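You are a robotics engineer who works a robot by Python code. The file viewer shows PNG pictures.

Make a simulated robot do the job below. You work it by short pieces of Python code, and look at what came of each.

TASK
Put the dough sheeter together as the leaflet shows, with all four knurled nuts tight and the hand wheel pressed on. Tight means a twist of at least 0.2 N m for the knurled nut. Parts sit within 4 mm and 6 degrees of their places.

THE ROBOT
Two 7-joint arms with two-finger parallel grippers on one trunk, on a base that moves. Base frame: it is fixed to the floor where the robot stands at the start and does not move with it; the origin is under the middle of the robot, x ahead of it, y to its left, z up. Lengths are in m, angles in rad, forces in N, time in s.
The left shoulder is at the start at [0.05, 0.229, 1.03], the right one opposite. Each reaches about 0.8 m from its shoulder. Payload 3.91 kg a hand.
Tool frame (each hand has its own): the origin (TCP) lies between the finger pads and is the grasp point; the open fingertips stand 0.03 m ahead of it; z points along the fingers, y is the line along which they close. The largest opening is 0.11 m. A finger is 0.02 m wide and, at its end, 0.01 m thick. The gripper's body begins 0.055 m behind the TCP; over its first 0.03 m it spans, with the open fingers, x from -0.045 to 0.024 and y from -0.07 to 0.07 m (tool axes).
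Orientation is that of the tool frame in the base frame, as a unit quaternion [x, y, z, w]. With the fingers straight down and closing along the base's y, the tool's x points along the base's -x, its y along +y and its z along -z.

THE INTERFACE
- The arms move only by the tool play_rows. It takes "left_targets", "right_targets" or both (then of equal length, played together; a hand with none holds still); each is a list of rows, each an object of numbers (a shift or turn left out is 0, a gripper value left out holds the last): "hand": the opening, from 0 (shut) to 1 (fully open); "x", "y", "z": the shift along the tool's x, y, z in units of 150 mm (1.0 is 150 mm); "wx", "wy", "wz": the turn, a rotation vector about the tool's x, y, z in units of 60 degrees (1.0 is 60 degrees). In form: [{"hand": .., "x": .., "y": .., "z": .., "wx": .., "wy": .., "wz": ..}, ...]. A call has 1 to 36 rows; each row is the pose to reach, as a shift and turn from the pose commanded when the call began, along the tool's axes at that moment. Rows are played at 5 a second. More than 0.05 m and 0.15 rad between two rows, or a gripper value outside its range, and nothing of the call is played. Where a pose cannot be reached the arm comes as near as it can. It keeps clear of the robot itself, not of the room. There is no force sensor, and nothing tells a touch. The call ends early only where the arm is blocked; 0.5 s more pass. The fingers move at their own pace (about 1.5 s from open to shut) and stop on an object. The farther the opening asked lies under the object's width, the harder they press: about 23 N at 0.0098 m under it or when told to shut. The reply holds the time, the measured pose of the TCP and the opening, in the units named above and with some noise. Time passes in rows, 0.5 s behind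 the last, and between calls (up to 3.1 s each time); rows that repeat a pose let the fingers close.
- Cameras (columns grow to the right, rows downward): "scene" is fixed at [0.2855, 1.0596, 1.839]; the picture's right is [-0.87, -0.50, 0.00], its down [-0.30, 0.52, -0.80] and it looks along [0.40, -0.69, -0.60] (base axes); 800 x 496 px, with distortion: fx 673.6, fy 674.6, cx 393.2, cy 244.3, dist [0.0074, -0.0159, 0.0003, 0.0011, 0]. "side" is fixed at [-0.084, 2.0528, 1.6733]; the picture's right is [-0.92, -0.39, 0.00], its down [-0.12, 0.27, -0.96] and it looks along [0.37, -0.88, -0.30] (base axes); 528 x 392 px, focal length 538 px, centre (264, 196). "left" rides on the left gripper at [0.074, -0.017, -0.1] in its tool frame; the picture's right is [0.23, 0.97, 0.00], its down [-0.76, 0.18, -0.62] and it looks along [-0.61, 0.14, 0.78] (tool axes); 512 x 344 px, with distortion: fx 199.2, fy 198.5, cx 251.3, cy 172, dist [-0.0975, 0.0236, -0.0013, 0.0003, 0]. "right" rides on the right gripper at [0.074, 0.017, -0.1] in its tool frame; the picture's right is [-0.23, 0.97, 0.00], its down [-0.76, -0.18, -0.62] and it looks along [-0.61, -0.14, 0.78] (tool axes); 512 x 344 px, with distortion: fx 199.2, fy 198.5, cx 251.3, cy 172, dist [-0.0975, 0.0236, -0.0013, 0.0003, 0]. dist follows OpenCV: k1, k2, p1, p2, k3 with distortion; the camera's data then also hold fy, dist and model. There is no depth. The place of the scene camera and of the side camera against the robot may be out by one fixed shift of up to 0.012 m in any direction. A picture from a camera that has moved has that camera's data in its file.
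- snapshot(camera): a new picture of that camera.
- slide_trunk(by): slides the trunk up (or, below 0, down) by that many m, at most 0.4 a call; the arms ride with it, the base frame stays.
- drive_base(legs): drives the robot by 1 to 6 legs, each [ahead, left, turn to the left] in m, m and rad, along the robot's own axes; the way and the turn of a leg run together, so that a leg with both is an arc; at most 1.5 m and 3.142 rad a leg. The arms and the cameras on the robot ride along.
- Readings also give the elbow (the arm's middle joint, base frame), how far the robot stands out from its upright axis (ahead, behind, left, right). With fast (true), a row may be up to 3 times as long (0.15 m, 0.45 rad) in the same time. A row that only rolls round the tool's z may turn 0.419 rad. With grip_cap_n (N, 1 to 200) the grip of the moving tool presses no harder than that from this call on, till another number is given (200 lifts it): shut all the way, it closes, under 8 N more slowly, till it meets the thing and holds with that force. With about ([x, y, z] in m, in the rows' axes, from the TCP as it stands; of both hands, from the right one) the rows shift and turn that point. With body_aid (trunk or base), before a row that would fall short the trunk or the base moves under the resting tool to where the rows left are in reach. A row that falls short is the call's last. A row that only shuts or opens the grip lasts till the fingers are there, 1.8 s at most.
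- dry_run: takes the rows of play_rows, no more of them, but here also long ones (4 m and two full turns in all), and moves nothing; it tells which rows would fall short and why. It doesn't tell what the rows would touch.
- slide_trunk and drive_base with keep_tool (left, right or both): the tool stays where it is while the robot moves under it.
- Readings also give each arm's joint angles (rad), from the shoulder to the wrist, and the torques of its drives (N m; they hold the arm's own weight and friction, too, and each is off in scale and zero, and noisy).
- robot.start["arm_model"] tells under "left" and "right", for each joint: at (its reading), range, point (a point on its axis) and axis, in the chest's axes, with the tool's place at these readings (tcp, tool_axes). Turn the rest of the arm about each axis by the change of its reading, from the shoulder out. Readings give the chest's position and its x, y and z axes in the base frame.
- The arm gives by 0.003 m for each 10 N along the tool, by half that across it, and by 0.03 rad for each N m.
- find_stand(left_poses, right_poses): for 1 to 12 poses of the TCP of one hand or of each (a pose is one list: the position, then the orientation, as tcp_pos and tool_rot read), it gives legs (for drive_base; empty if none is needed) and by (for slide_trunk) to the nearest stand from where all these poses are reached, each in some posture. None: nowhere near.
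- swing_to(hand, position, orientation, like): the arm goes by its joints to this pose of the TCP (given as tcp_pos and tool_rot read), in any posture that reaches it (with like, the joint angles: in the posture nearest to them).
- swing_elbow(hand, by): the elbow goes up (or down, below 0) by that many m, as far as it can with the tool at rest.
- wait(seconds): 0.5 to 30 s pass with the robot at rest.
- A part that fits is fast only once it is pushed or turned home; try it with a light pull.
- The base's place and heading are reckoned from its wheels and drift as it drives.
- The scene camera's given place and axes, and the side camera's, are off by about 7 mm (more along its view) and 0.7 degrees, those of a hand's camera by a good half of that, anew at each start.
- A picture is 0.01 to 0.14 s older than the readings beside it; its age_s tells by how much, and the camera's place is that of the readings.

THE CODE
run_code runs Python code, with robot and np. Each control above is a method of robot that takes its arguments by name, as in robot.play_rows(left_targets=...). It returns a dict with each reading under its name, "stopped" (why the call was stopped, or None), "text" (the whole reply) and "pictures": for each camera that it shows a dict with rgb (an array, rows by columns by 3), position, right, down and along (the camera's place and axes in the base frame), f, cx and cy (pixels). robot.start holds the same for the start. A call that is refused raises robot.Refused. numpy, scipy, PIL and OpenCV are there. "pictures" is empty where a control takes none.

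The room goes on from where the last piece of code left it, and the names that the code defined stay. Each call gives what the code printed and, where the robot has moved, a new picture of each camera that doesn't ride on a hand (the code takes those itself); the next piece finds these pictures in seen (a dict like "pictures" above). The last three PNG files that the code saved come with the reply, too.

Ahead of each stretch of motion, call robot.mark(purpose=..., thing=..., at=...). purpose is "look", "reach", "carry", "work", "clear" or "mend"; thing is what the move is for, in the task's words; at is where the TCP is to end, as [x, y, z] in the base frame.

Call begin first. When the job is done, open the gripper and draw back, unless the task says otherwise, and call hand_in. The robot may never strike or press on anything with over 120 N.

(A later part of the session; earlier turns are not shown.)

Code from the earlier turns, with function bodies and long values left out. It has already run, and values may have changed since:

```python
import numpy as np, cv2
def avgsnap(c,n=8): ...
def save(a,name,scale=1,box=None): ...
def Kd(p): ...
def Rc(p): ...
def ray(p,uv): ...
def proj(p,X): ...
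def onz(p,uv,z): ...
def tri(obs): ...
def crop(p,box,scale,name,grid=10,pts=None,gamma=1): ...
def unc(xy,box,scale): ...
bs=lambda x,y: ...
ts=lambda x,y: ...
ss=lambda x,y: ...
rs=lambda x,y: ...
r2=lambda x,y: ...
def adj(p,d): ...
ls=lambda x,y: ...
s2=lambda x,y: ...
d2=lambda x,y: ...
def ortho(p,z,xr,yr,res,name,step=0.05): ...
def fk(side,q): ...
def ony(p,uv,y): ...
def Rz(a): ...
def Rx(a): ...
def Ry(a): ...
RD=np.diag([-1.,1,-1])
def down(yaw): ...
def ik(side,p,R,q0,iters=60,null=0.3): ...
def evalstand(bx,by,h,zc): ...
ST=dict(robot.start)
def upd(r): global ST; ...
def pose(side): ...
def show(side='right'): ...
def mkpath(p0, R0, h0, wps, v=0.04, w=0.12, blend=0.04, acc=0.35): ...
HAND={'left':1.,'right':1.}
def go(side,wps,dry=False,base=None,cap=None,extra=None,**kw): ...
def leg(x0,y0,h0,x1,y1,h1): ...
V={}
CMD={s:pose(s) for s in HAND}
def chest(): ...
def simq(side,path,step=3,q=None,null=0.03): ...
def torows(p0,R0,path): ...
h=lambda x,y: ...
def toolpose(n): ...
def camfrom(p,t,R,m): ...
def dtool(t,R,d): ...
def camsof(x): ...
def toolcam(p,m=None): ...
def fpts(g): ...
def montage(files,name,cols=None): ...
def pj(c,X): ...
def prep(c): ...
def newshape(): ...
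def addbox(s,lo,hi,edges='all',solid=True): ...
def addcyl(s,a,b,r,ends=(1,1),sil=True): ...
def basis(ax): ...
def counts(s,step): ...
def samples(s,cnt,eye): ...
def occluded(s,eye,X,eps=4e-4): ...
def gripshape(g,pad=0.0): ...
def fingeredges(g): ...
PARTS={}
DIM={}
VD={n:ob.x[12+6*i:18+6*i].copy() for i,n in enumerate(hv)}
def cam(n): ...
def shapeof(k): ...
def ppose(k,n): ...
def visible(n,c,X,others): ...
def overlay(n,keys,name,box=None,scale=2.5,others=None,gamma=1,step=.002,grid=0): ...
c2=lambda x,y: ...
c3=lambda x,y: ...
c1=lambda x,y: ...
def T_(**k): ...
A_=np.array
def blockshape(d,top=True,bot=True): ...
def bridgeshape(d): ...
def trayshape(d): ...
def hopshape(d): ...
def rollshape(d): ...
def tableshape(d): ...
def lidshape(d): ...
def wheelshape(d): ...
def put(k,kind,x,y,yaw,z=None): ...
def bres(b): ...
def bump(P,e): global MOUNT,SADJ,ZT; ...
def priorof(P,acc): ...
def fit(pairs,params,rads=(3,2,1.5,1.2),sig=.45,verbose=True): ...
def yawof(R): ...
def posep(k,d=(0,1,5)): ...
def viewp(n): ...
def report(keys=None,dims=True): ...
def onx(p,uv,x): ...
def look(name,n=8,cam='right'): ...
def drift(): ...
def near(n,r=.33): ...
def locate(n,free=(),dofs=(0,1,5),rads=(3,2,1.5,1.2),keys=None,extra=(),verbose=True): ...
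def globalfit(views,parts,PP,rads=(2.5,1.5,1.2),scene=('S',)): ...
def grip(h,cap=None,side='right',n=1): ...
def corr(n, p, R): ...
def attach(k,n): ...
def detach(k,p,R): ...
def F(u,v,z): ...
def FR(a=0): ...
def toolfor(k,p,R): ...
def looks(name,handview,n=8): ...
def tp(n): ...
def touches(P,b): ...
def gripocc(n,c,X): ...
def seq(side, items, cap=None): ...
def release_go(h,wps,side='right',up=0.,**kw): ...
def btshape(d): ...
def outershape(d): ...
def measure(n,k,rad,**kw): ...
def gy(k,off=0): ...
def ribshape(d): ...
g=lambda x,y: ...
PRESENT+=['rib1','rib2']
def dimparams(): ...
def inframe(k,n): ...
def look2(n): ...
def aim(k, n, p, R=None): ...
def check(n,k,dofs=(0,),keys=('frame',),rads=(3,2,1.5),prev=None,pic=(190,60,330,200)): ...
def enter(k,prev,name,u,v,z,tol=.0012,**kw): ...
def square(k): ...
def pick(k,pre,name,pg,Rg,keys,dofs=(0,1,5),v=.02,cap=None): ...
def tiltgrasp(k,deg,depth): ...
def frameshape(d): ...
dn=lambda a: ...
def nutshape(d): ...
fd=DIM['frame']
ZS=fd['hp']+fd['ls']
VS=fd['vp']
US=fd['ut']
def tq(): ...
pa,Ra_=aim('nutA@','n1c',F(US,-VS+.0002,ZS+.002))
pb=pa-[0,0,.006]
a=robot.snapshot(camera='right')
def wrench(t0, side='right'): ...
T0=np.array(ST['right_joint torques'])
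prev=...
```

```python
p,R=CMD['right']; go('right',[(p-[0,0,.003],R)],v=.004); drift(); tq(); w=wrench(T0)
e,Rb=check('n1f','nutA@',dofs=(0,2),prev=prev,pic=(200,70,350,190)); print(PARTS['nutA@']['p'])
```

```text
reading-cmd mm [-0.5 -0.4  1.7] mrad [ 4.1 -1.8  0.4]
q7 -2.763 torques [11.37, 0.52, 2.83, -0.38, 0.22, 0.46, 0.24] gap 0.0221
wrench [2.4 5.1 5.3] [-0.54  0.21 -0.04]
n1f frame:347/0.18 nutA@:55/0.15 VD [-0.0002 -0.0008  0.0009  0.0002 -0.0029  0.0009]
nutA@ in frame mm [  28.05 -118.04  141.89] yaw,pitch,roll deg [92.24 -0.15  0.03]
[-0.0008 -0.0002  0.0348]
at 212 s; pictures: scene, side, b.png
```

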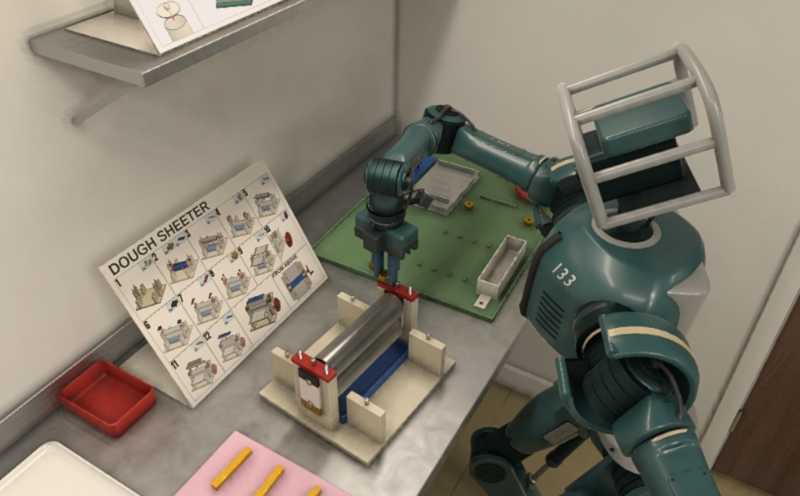

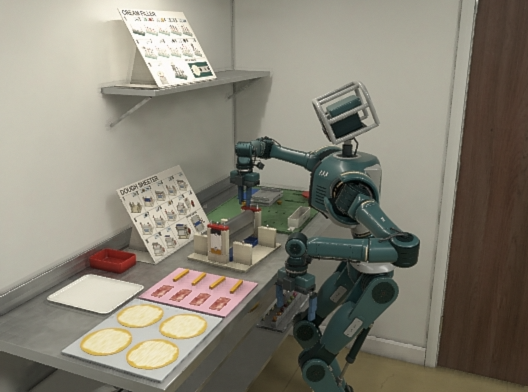

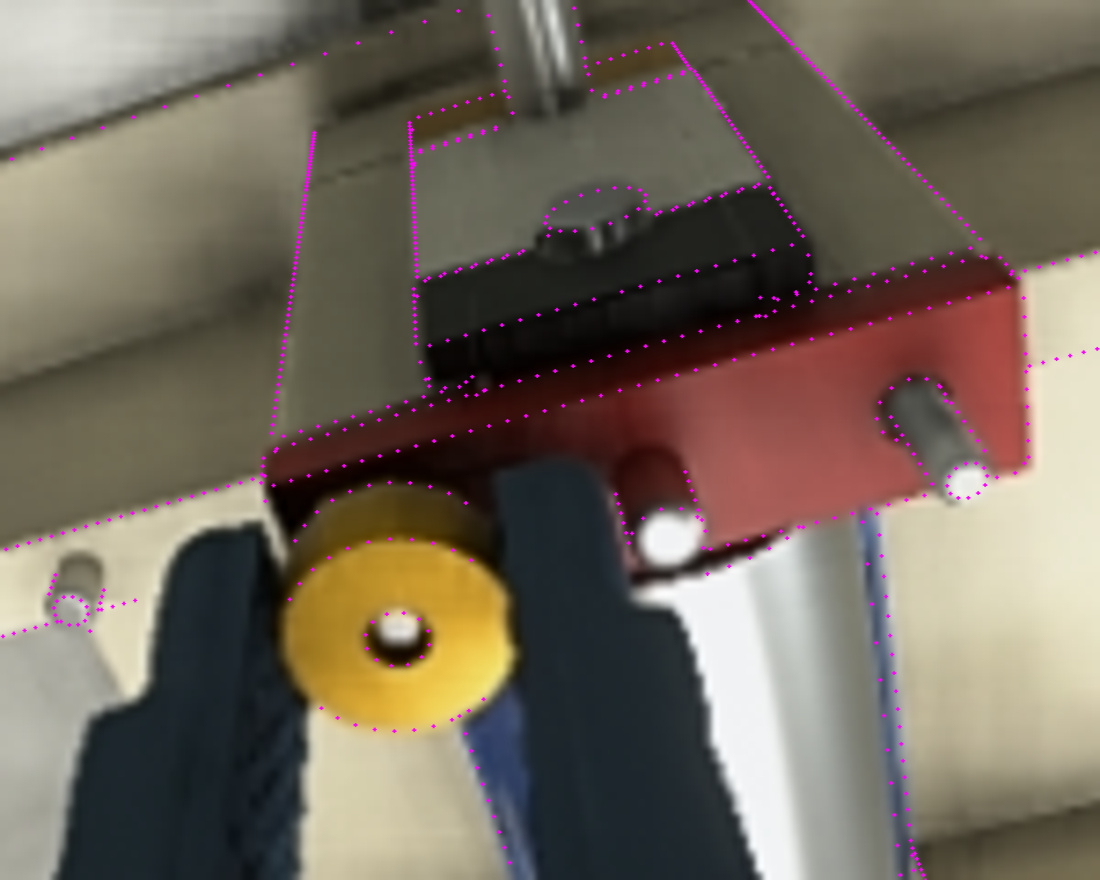

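```python
def roll_rows(p0,R0,ang,dz,h,step=.40,off=np.zeros(3)):
    n=int(np.ceil(abs(ang)/step))+1
    w=np.ones(n); w[0]=w[-1]=.5; s=np.cumsum(w)/w.sum()
    c=p0+R0@off; out=[]
    for u in s:
        R=Rz(-ang*u)@R0; out.append((c-R@off+[0,0,dz*u],R,h))
    return out
def seqf(items,side='right'):
    p0,R0=CMD[side]; a={side+'_targets':torows(p0,R0,items)}
    try: r=upd(robot.play_rows(**a))
    except robot.Refused as ex:
        print('refused:',str(ex)[:120]); r=upd(robot.play_rows(fast=True,**a))
    if r.get('stopped'): print(r['text']); CMD[side]=pose(side)
    else: CMD[side]=(items[-1][0],items[-1][1]); HAND[side]=items[-1][2]
    return r
robot.mark(purpose='work',thing='knurled nut',at=[float(x) for x in F(US,-VS,.174)])
p,R=CMD['right']; r=seqf(roll_rows(p,R,np.pi,-.0005,0.)); drift(); tq(); w=wrench(T0)
e,Rb=check('n1g','nutA@',dofs=(0,2),pic=(200,70,350,190)); print(PARTS['nutA@']['p'])
```

```text
reading-cmd mm [-0.6 -0.6  1.7] mrad [-2.8  0.2  6. ]
q7 0.339 torques [12.69, -0.87, 2.9, -0.73, 0.37, -0.03, 0.3] gap 0.0221
wrench [2.8 1.1 4.3] [-0.25  0.05  0.02]
n1g frame:423/0.24 nutA@:53/0.15 VD [ 0.0001  0.0006  0.0015 -0.0016 -0.0046  0.0108]
nutA@ in frame mm [  27.84 -118.76  141.53] yaw,pitch,roll deg [-87.19  -0.29  -0.06]
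[-0.0012 -0.0002  0.0353]
at 214 s; pictures: scene, side, b.png
```

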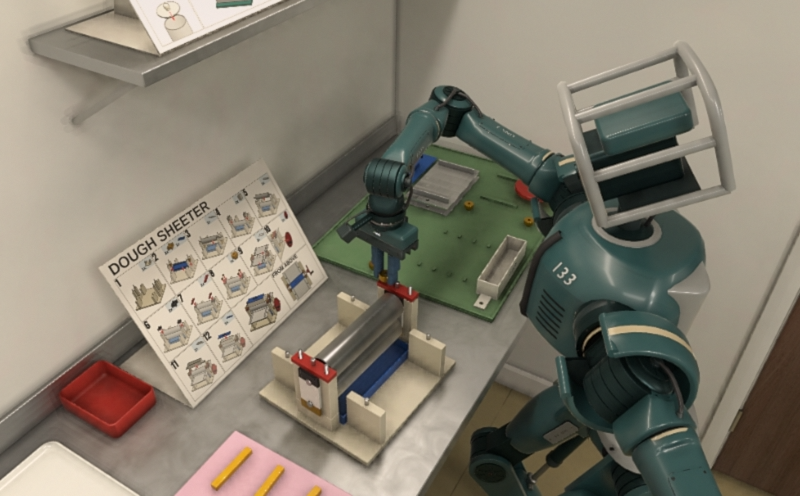

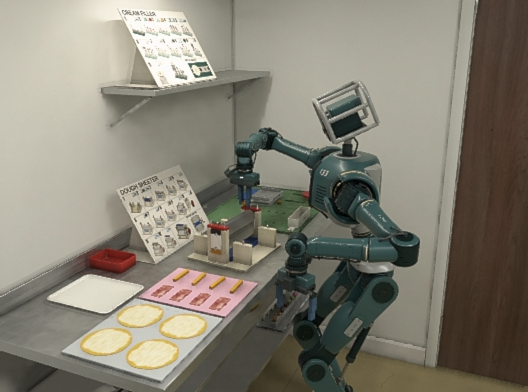

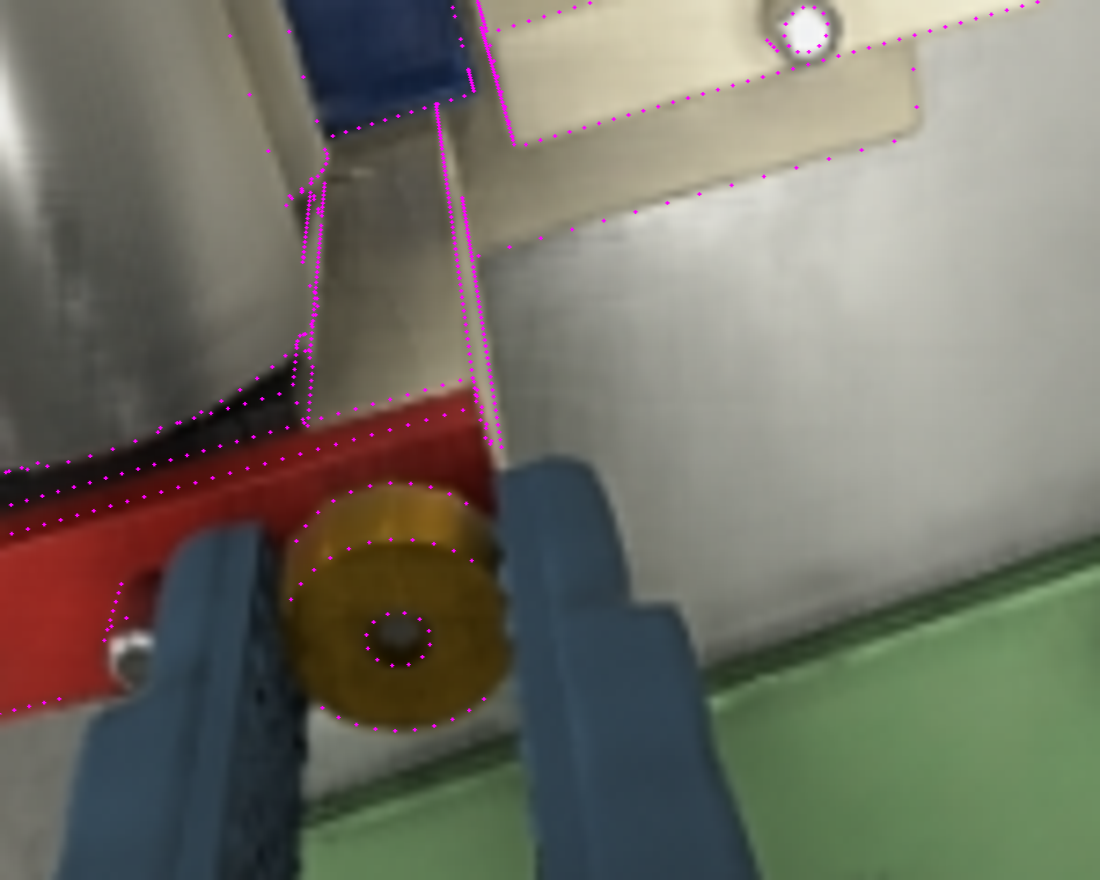

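```python
print([l for l in r['text'].split('\n') if 'allow' in l])
def yawnow():
    R=CMD['right'][1]@RD.T; return np.degrees(np.arctan2(R[1,0],R[0,0]))
print(yawnow())
p,R=CMD['right']; r=seqf(roll_rows(p,R,np.radians(143),-.0002,0.)); drift(); tq(); w=wrench(T0); print(yawnow())
print([l for l in r['text'].split('\n') if 'allow' in l])
e,Rb=check('n1h','nutA@',dofs=(0,),pic=(200,70,350,190)); print(PARTS['nutA@']['p'])
```

```text
["right joints allow a turn about the tool's z of: [3.142, -3.316]"]
-100.0
reading-cmd mm [-1.2  0.2  0.7] mrad [1.  1.7 5.7]
q7 2.763 torques [12.44, -0.83, 2.46, -3.07, -0.04, 0.34, 0.35] gap 0.0221
wrench [-3.3 -0.6  3. ] [ 0.33 -0.6   0.08]
117.0
["right joints allow a turn about the tool's z of: [0.698, -5.76]"]
n1h frame:440/0.20 nutA@:54/0.18 VD [ 0.0005 -0.0014  0.0012  0.0026  0.0018  0.0079]
nutA@ in frame mm [  27.97 -118.28  141.  ] yaw,pitch,roll deg [129.64   0.14   0.13]
[-0.0012 -0.0002  0.0353]
at 216 s; pictures: scene, side, b.png
```

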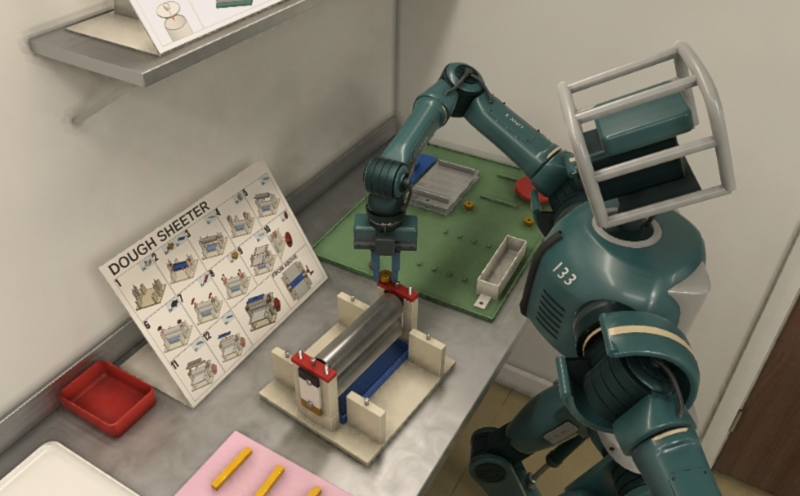

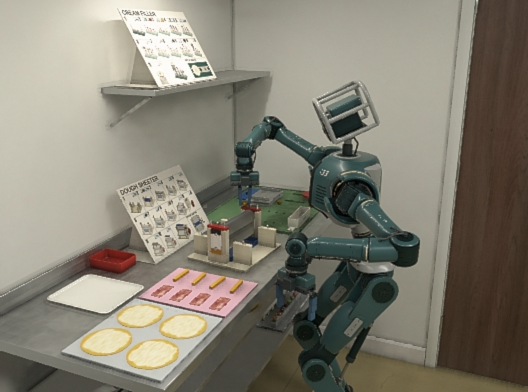

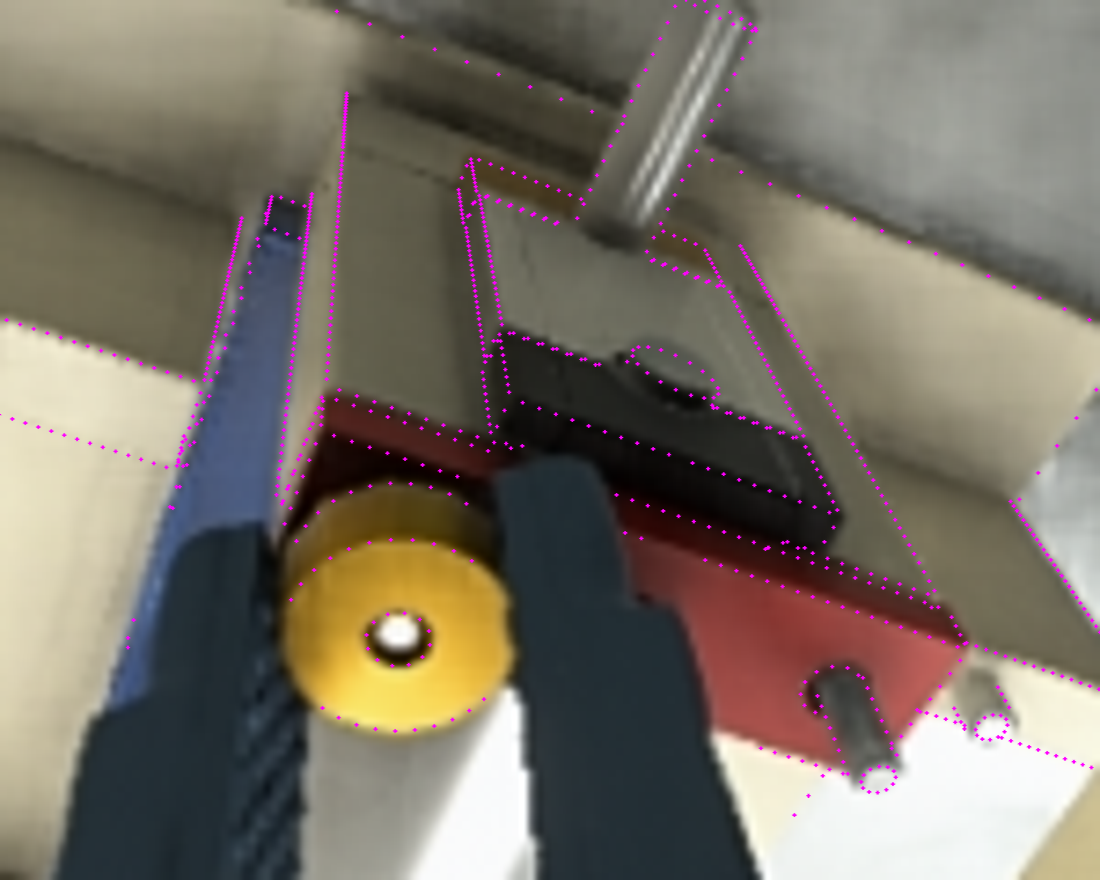

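```python
looks('n1hs','n1h',24); c=cam('n1hs'); u=pj(c,F(US,-VS,.145)[None])[0].astype(int); print(u)
overlay('n1hs',['bridge2!','nutA@','frame'],'b.png',(u[0]-25,u[1]-22,u[0]+45,u[1]+33),14,others=PRESENT,step=.004)
crop(c,(u[0]-25,u[1]-22,u[0]+45,u[1]+33),14,'c.png',grid=0,gamma=.8); print(ST['right_elbow'],ST['right_joint angles'])
```

```text
[385 277]
[0.7683, -0.0679, 1.275] [2.11, 0.559, -1.892, 1.895, -1.141, 1.415, 2.763]
at 216 s; pictures: b.png, c.png
```

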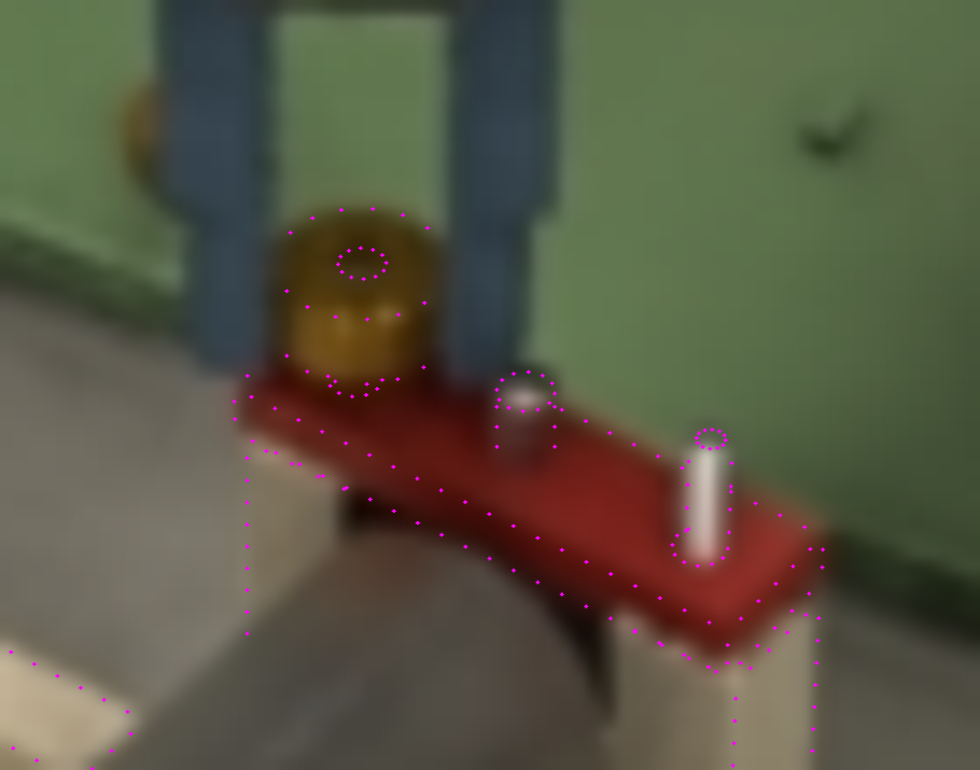

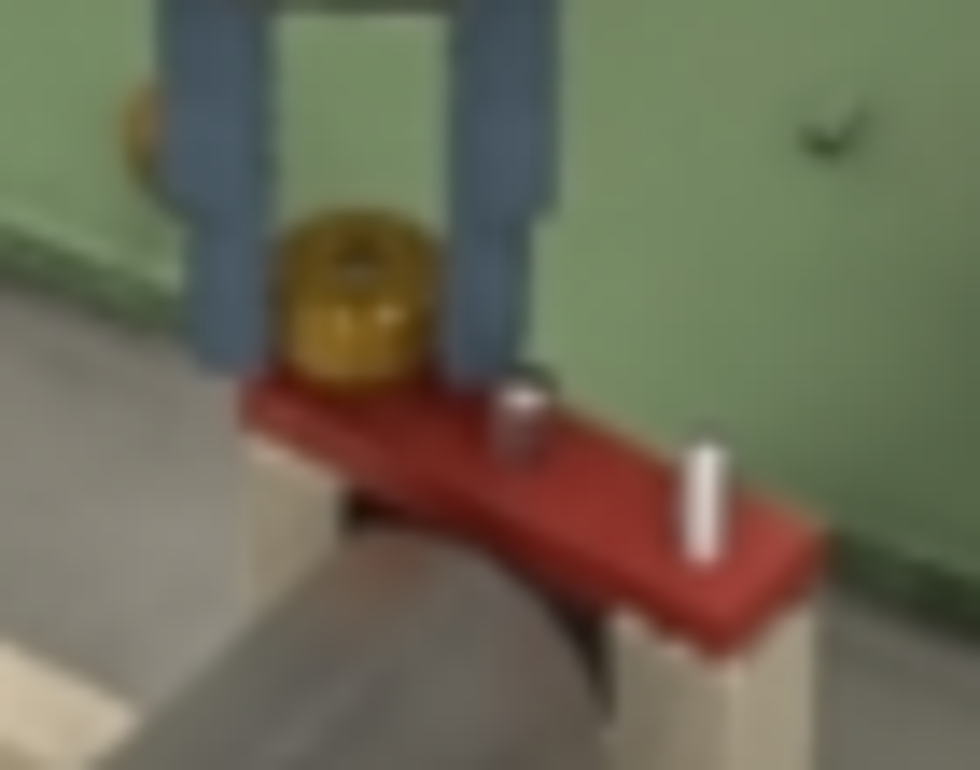

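```python
HO=.265
def cycle_rows(pb,ang_back,ang_fwd,dz,bump=.0075):
    p0,R0=CMD['right']; rows=[(p0,R0,HO)]
    rr=roll_rows(p0,R0,-ang_back,0,HO); n=len(rr)
    for i,(p,R,h) in enumerate(rr):
        u=(i+1)/n; b=bump*min(1,np.sin(np.pi*u)*1.5)
        rows.append((p0+(pb-p0)*u+[0,0,b],R,h))
    R1=rows[-1][1]; rows.append((pb,R1,0.))
    if ang_fwd: rows+=roll_rows(pb,R1,ang_fwd,dz,0.)
    return rows
def nutz(n,k,pic=(200,70,350,190)):
    # nut on its stud: the height is the one free thing
    look2(n); fit([(n,'frame')],viewp(n),(3,2,1.5),verbose=False)
    fit([(n,k)],posep(k,(0,1,2)),(3,2,1.5),verbose=False) if False else None
    fit([(n,k)],posep(k,(2,)),(3,2,1.5),verbose=False)
    e=FR().T@(PARTS[k]['p']-F(0,0,0)); t,Rt=tp(n); print(k,'z %.2f'%(e[2]*1000),'tool in frame',np.round(FR().T@(t-F(0,0,0))*1000,1))
    if pic: overlay(n,PRESENT,'b.png',pic,1100/(pic[2]-pic[0]),gamma=1.1)
    return e[2]
detach('nutA',F(US,-VS,.141),FR())
fit([('n1h','nutA!')],posep('nutA!',(2,)),(2,1.5)); inframe('nutA!','n1h')
pb=CMD['right'][0]+[0,0,.0005]; A294=np.radians(294)
for i in range(2):
    rows=cycle_rows(pb,A294,A294,-.0007); print(len(rows))
    r=seqf(rows); drift(); tq(); w=wrench(T0); z=nutz('n1i%d'%i,'nutA!')
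    if r.get('stopped') or ST['right_joint torques'][6]>.45: break
```

```text
n1h nutA!:55/0.18 VD [ 0.0005 -0.0014  0.0012  0.0026  0.0018  0.0079]
nutA! in frame mm [  28.13 -118.3   141.13] yaw,pitch,roll deg [ 0.  0. -0.]
30
refused: row 2 steps farther than a row can; nothing moved
reading-cmd mm [-1.1 -1.3 -0.5] mrad [ 6.2 -1.4 -3.2]
q7 2.782 torques [14.04, -0.42, 2.97, -3.74, -0.11, 0.73, 0.36] gap 0.024
wrench [-4.2  0.7 -0.9] [ 0.45 -0.65  0.09]
nutA! z 140.58 tool in frame [  28.6 -119.5  173.9]
30
refused: row 2 steps farther than a row can; nothing moved
reading-cmd mm [-1.4  0.   0.6] mrad [-3.8 -2.4 -3.2]
q7 2.796 torques [13.85, -0.27, 2.79, -3.21, -0.06, 0.64, 0.3] gap 0.0224
wrench [-3.4  1.2  0.2] [ 0.29 -0.56  0.03]
nutA! z 139.59 tool in frame [  28.6 -119.4  174.4]
at 230 s; pictures: scene, side, b.png
```

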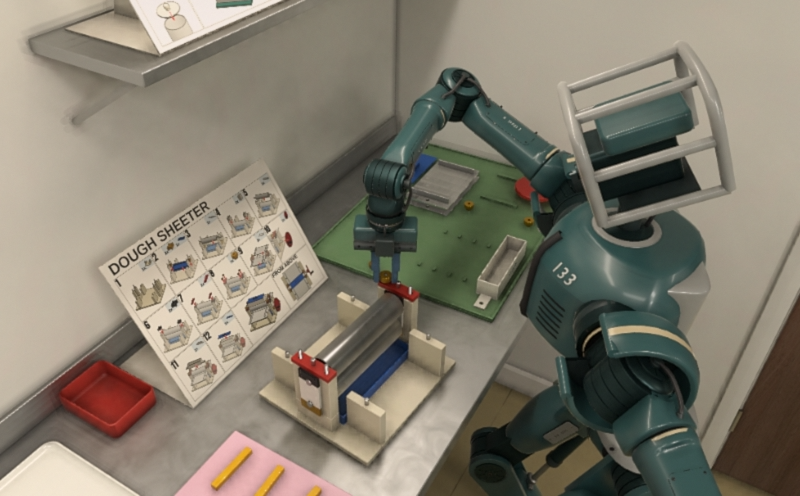

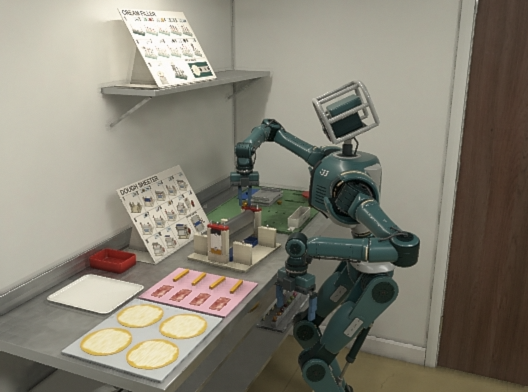

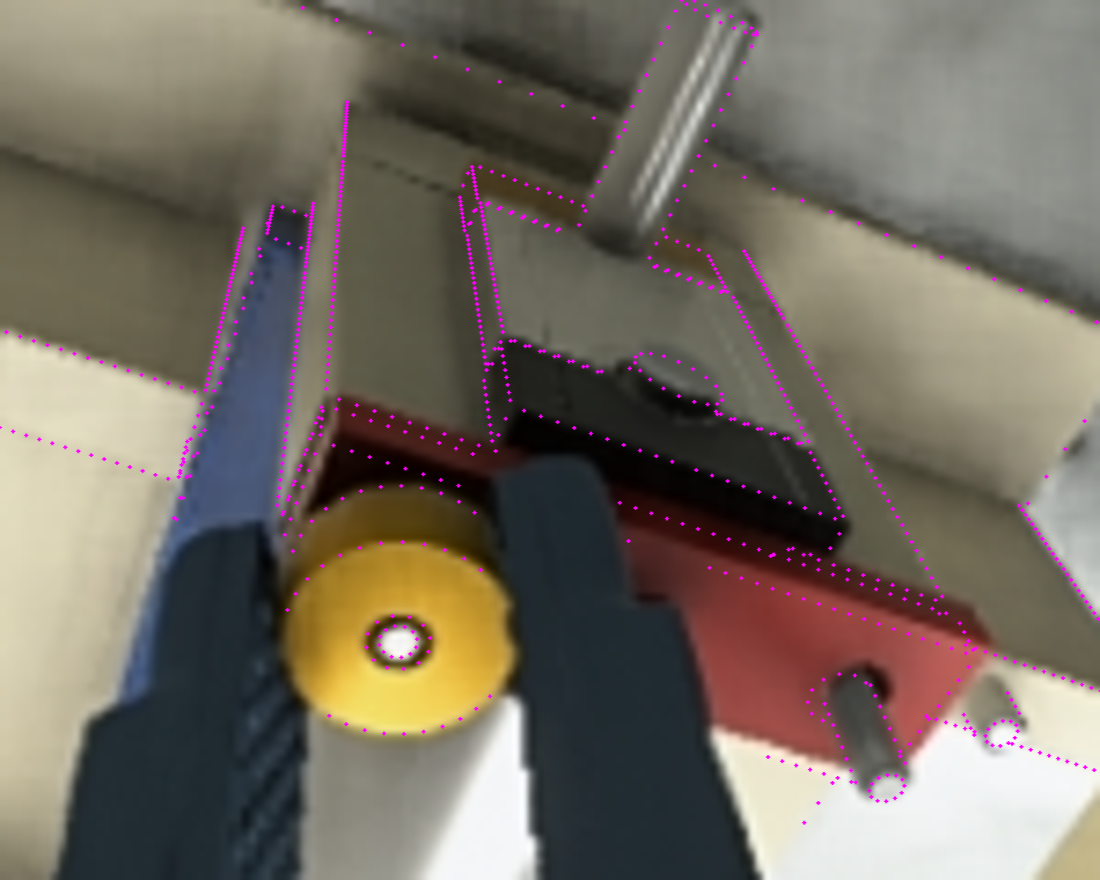

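```python
fs=[]
for i,n in enumerate(['n1h','n1i0','n1i1']):
    fit([(n,'bridge2!')],posep('bridge2!',(0,1,5)),(3,2,1.5),verbose=False); inframe('bridge2!',n)
    t,Rt=tp(n); print(np.round(FR().T@(t-F(0,0,0))*1000,1))
    crop(V[n],(220,110,350,190),8,'/tmp/c/m%d.bmp'%i,grid=0,gamma=.7); fs.append('/tmp/c/m%d.bmp'%i)
montage(fs,'a.png',1)
```

```text
bridge2! in frame mm [  -0.04 -117.89  128.81] yaw,pitch,roll deg [-0.32 -0.21 -2.1 ]
[  28.6 -119.5  176.3]
bridge2! in frame mm [  -0.6  -119.15  128.81] yaw,pitch,roll deg [-0.14 -0.21 -2.1 ]
[  28.6 -119.5  173.9]
bridge2! in frame mm [  -1.21 -119.23  128.81] yaw,pitch,roll deg [-0.17 -0.21 -2.1 ]
[  28.6 -119.4  174.4]
at 230 s; pictures: a.png
```

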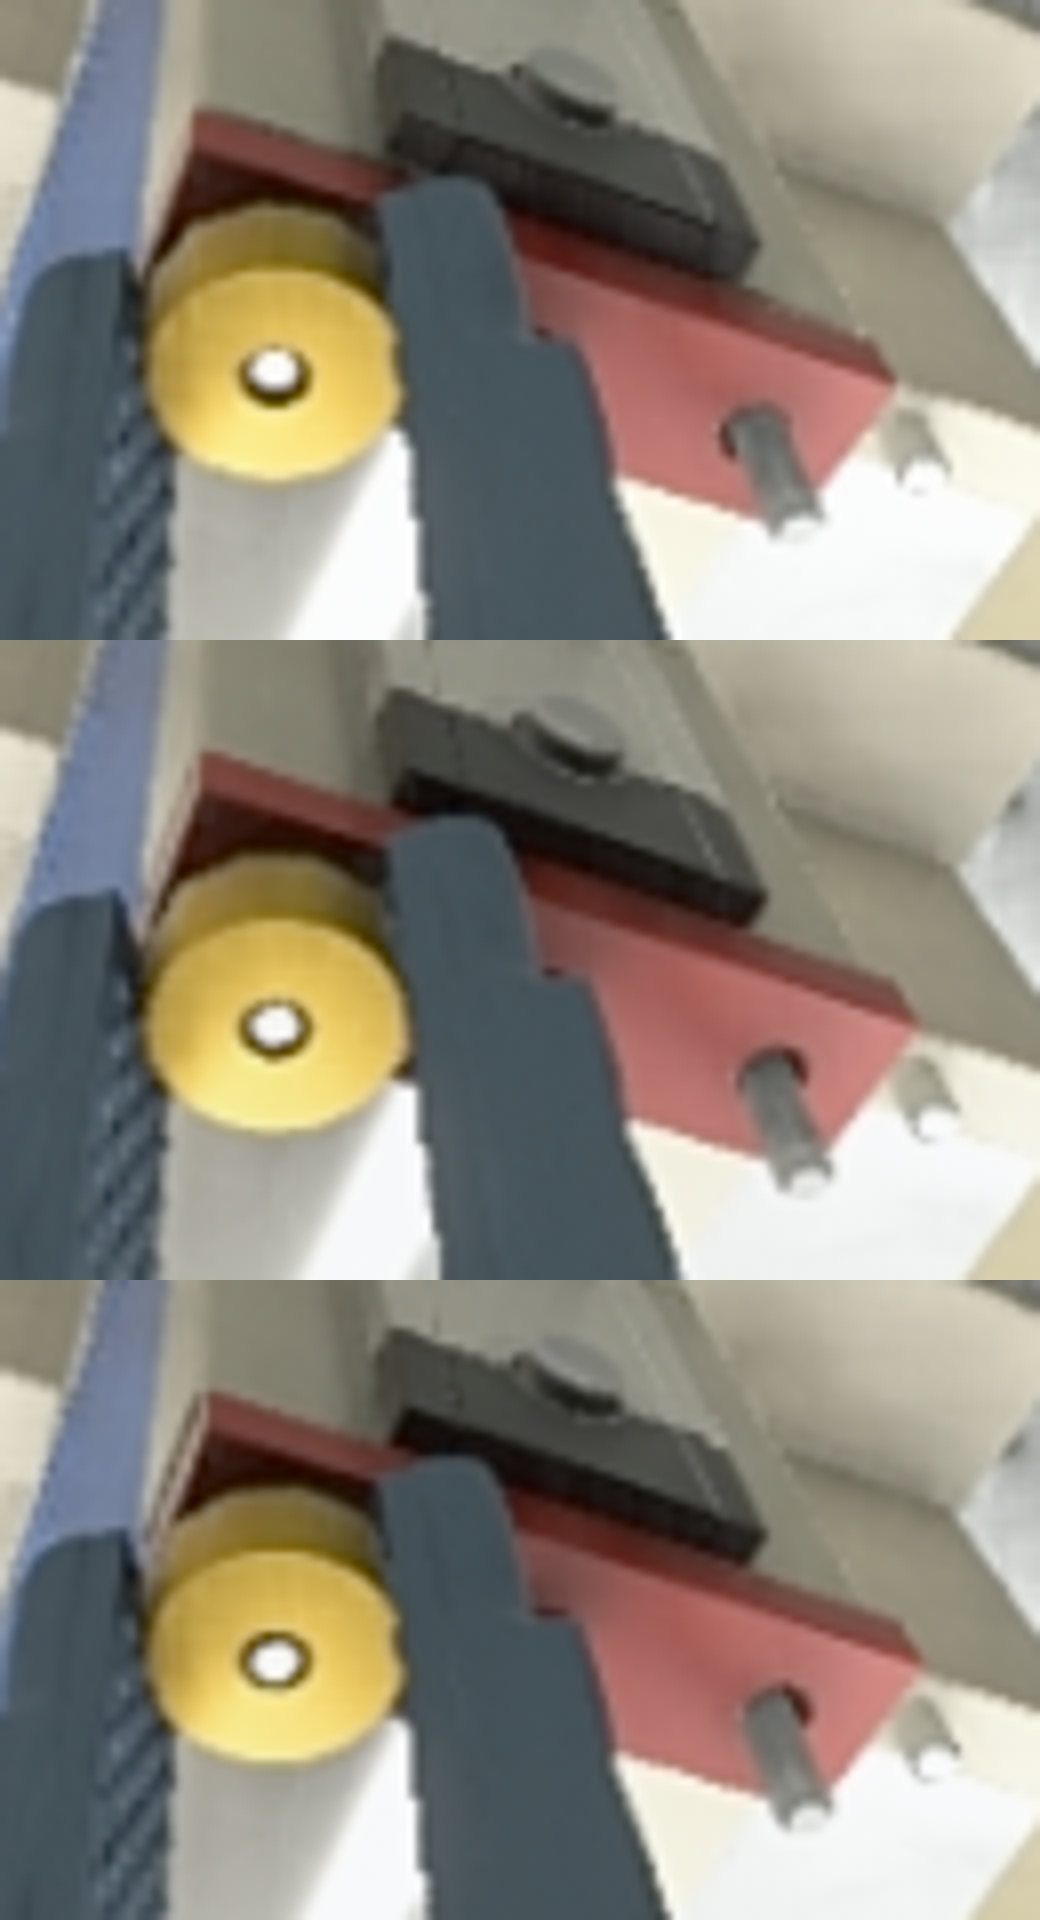

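```python
def seqf(items,side='right',fast=True):
    p0,R0=CMD[side]; r=upd(robot.play_rows(fast=fast,**{side+'_targets':torows(p0,R0,items)}))
    if r.get('stopped'): print(r['text']); CMD[side]=pose(side)
    else: CMD[side]=(items[-1][0],items[-1][1]); HAND[side]=items[-1][2]
    return r
robot.mark(purpose='work',thing='knurled nut',at=[float(x) for x in F(US,-VS,.175)])
pb=pb+[0,0,.0005]
for i,a in enumerate([267,270]):
    a=np.radians(a); r=seqf(cycle_rows(pb,a,a,-.0006)); drift(); tq(); w=wrench(T0); z=nutz('n1j%d'%i,'nutA!')
    fit([('n1j%d'%i,'bridge2!')],posep('bridge2!',(0,1,5)),(3,2,1.5),verbose=False); inframe('bridge2!','n1j%d'%i)
    if r.get('stopped') or ST['right_joint torques'][6]>.45: break
```

```text
reading-cmd mm [-0.5 -0.8 -1.3] mrad [-2.4  3.8 -3.2]
q7 2.798 torques [14.36, -1.24, 3.58, -3.0, 0.08, 0.03, 0.36] gap 0.0224
wrench [-1.5 -1.7 -0.2] [ 0.27 -0.42  0.09]
nutA! z 138.83 tool in frame [  29.  -120.   174.9]
bridge2! in frame mm [  -1.23 -119.28  128.81] yaw,pitch,roll deg [-0.2  -0.21 -2.1 ]
reading-cmd mm [-1.3  0.   0.4] mrad [-1.7  1.  -1.5]
q7 2.805 torques [12.83, -0.92, 3.48, -2.33, 0.11, 0.05, 0.37] gap 0.0224
wrench [-0.6 -0.8  1.9] [ 0.12 -0.29  0.09]
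nutA! z 137.95 tool in frame [  28.6 -119.4  175.2]
bridge2! in frame mm [  -3.1  -118.13  128.81] yaw,pitch,roll deg [-2.01 -0.14 -2.1 ]
at 243 s; pictures: scene, side, b.png
```

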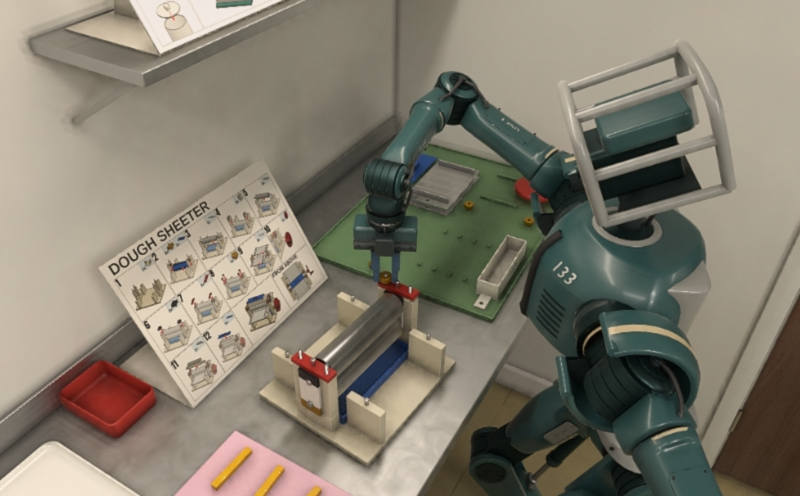

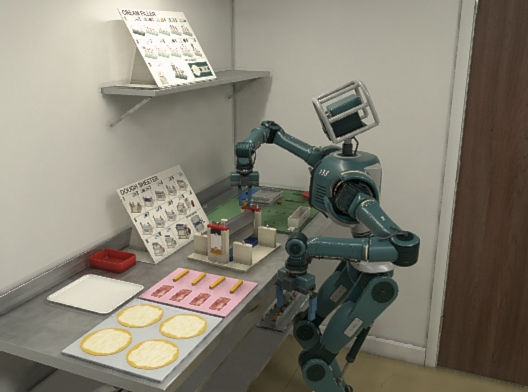

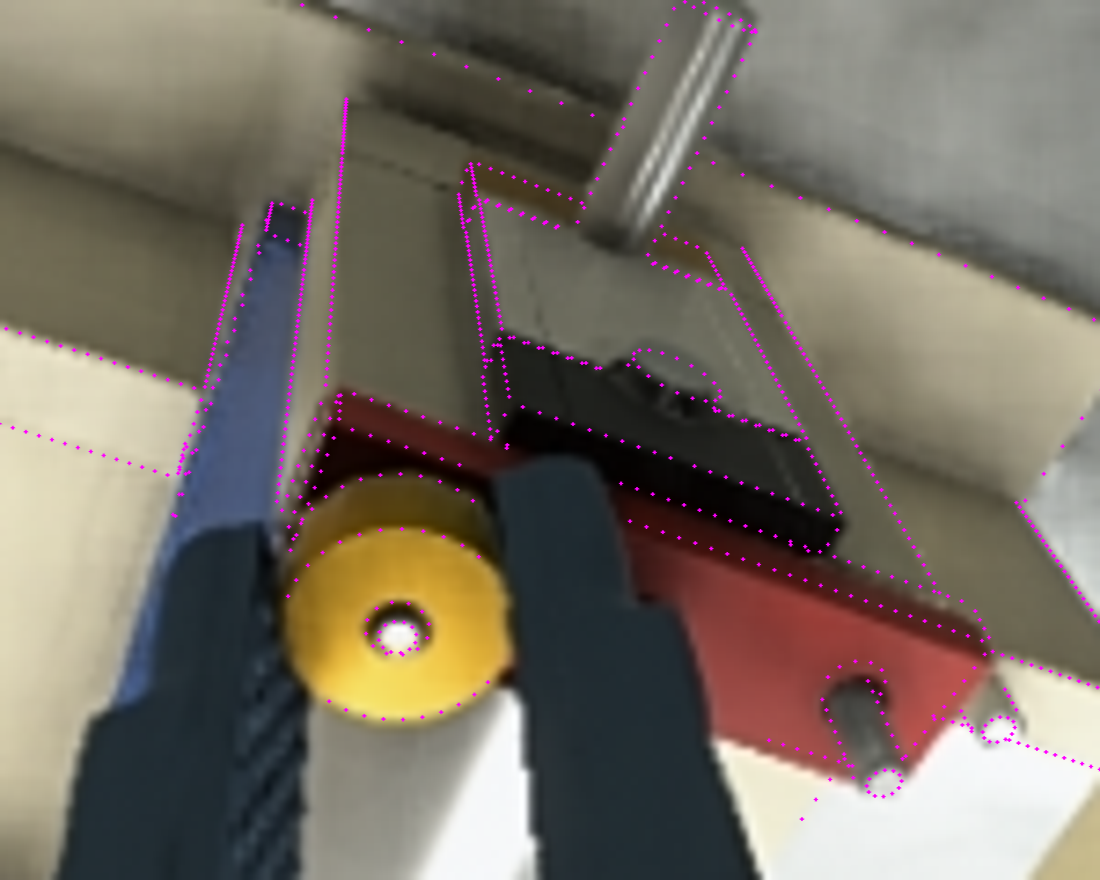

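```python
for n in ['n1h','n1j0','n1j1']:
    PARTS['bridge2!']['p']=F(-.0005,-.1183,.1286); PARTS['bridge2!']['R']=FR()
    acc,sd=fit([(n,'bridge2!')],posep('bridge2!',(0,1,2,3,4,5)),(3,2,1.5,1.2)); inframe('bridge2!',n); print(np.round(sd*1000,2))
fs=[]
for i,n in enumerate(['n1j0','n1j1']):
    crop(V[n],(220,110,350,190),8,'/tmp/c/m%d.bmp'%i,grid=0,gamma=.7); fs.append('/tmp/c/m%d.bmp'%i)
montage(fs,'a.png',1)
looks('n1js','n1j1',24); c=cam('n1js')
crop(c,(u[0]-25,u[1]-22,u[0]+45,u[1]+33),14,'/tmp/c/m1.bmp',grid=0,gamma=.8);crop(cam('n1hs'),(u[0]-25,u[1]-22,u[0]+45,u[1]+33),14,'/tmp/c/m0.bmp',grid=0,gamma=.8); montage(fs,'c.png',2)
print({k:round(float(v)*1000,2) for k,v in DIM['black'].items()},[np.round(FR().T@(PARTS[k]['p']-F(0,0,0))*1000,1) for k in ['black1!','black2!']])
```

```text
n1h bridge2!:105/0.12 VD [ 0.0005 -0.0014  0.0012  0.0026  0.0018  0.0079]
bridge2! in frame mm [   0.59 -118.6   130.1 ] yaw,pitch,roll deg [-0.57 -0.68 -2.63]
[ 0.69  1.07  1.99 18.41 34.75 16.13]
n1j0 bridge2!:116/0.11 VD [ 0.0009 -0.002  -0.0005 -0.0013  0.0029  0.0014]
bridge2! in frame mm [  -0.84 -119.6   129.53] yaw,pitch,roll deg [-0.24 -0.31 -2.01]
[ 0.52  0.78  1.53 15.56 27.73 12.36]
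n1j1 bridge2!:119/0.12 VD [ 0.0006 -0.0013 -0.0003 -0.0016  0.0008 -0.001 ]
bridge2! in frame mm [  -0.91 -119.01  130.09] yaw,pitch,roll deg [ 0.3   4.11 -3.27]
[ 0.39  0.62  1.22 15.56 27.63 12.33]
{'a': 20.93, 'b': 15.97, 'c': 15.04, 'f': 10.77, 'H': 19.13, 'g': 6.7} [array([ -0.5, 117.9, 108.8]), array([  -0.1, -118.6,  108.8])]
at 243 s; pictures: a.png, c.png
```

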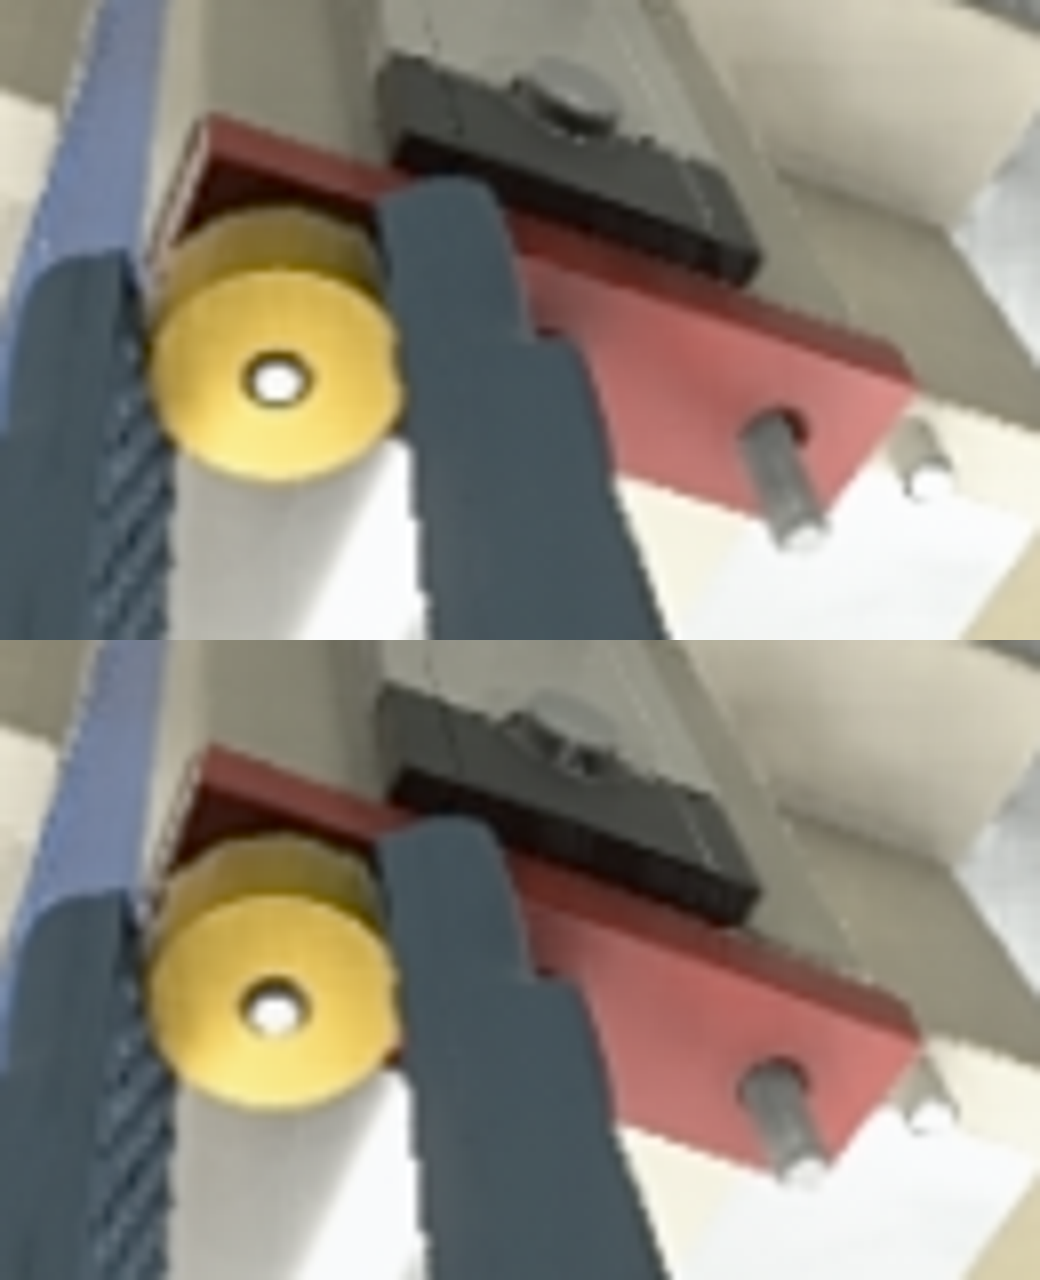

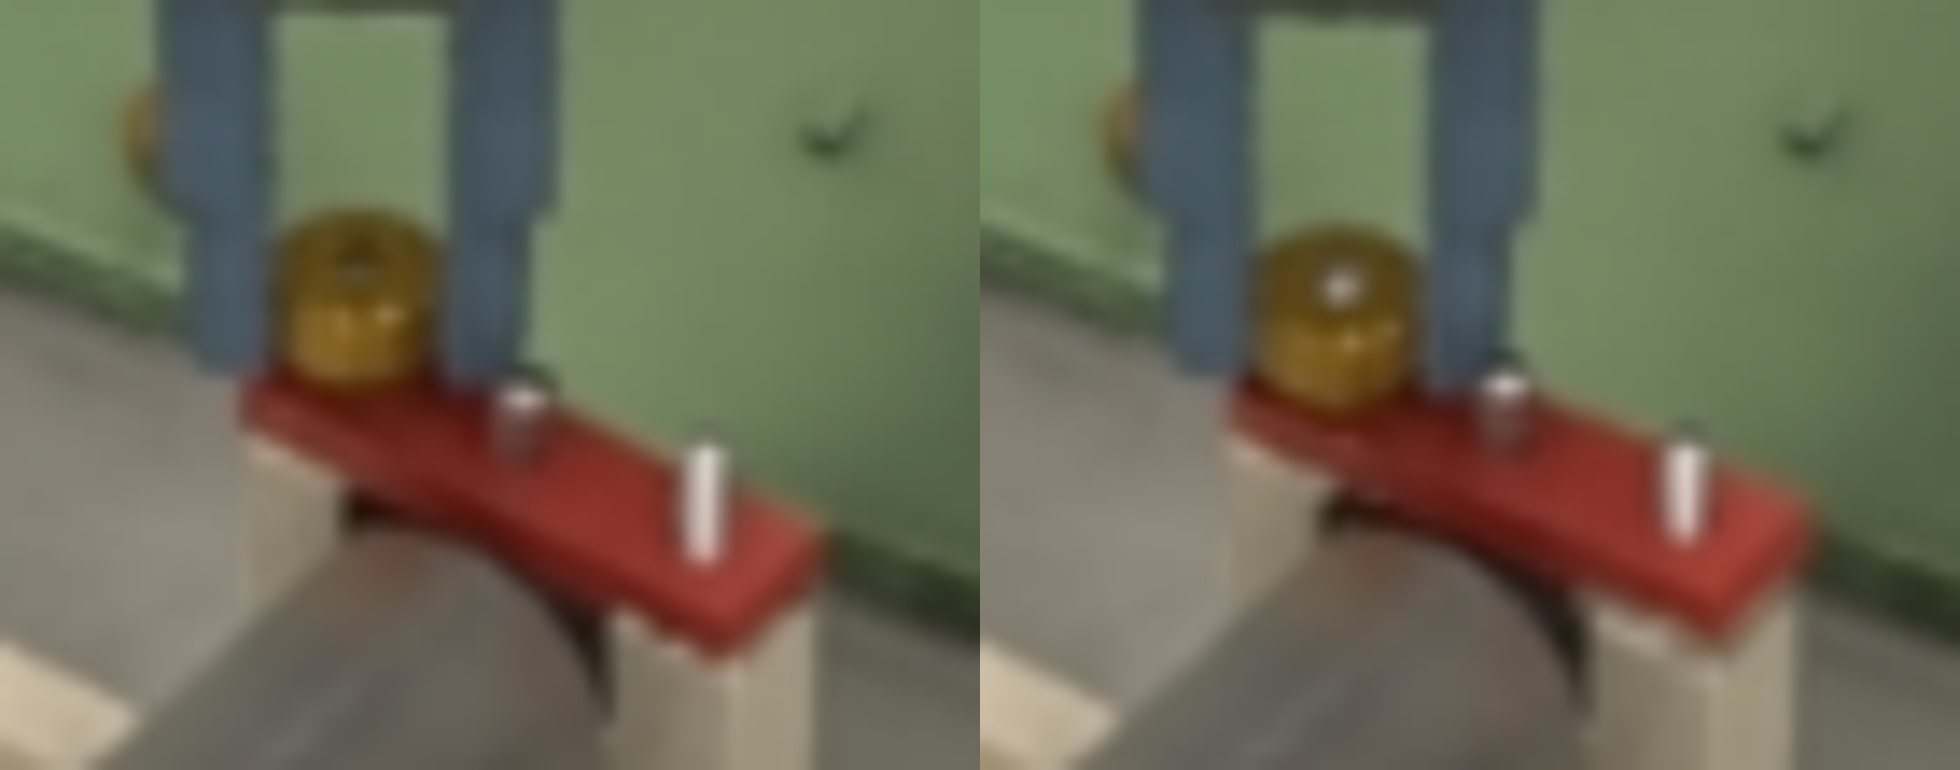

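```python
def tiltof(n,k='bridge2!',sv=-1,hv=None):
    PARTS[k]['p']=F(0,sv*VS,.1288); PARTS[k]['R']=FR()
    ns=[n]+([hv] if hv else [])
    fit([(m,k) for m in ns],posep(k,(0,1,2,4,5)),(3,2,1.5,1.2),verbose=False); return inframe(k,n)
tiltof('n1hs',hv='n1h'); tiltof('n1js',hv='n1j1')
robot.mark(purpose='mend',thing='knurled nut',at=[float(x) for x in F(US,-VS,.175)])
p,R=CMD['right']; r=seqf(roll_rows(p,R,-np.radians(60),0,0.)); drift(); tq(); nutz('n1k','nutA!'); looks('n1ks','n1k',24); tiltof('n1ks',hv='n1k')
crop(cam('n1ks'),(u[0]-25,u[1]-22,u[0]+45,u[1]+33),14,'/tmp/c/m1.bmp',grid=0,gamma=.8); montage(fs,'c.png',2)
```

```text
bridge2! in frame mm [   0.21 -117.74  129.42] yaw,pitch,roll deg [-0.16 -0.38  0.04]
bridge2! in frame mm [  -0.86 -118.73  130.25] yaw,pitch,roll deg [ 0.08  3.76 -0.41]
reading-cmd mm [-1.4 -0.1  0.6] mrad [0.1 2.  2.4]
q7 1.784 torques [12.4, -1.17, 3.43, -2.36, -0.07, 0.13, 0.15] gap 0.0224
nutA! z 137.83 tool in frame [  29.2 -118.4  174.7]
bridge2! in frame mm [  -0.71 -119.13  129.68] yaw,pitch,roll deg [ 0.19  2.52 -0.28]
at 244 s; pictures: scene, side, b.png, c.png
```

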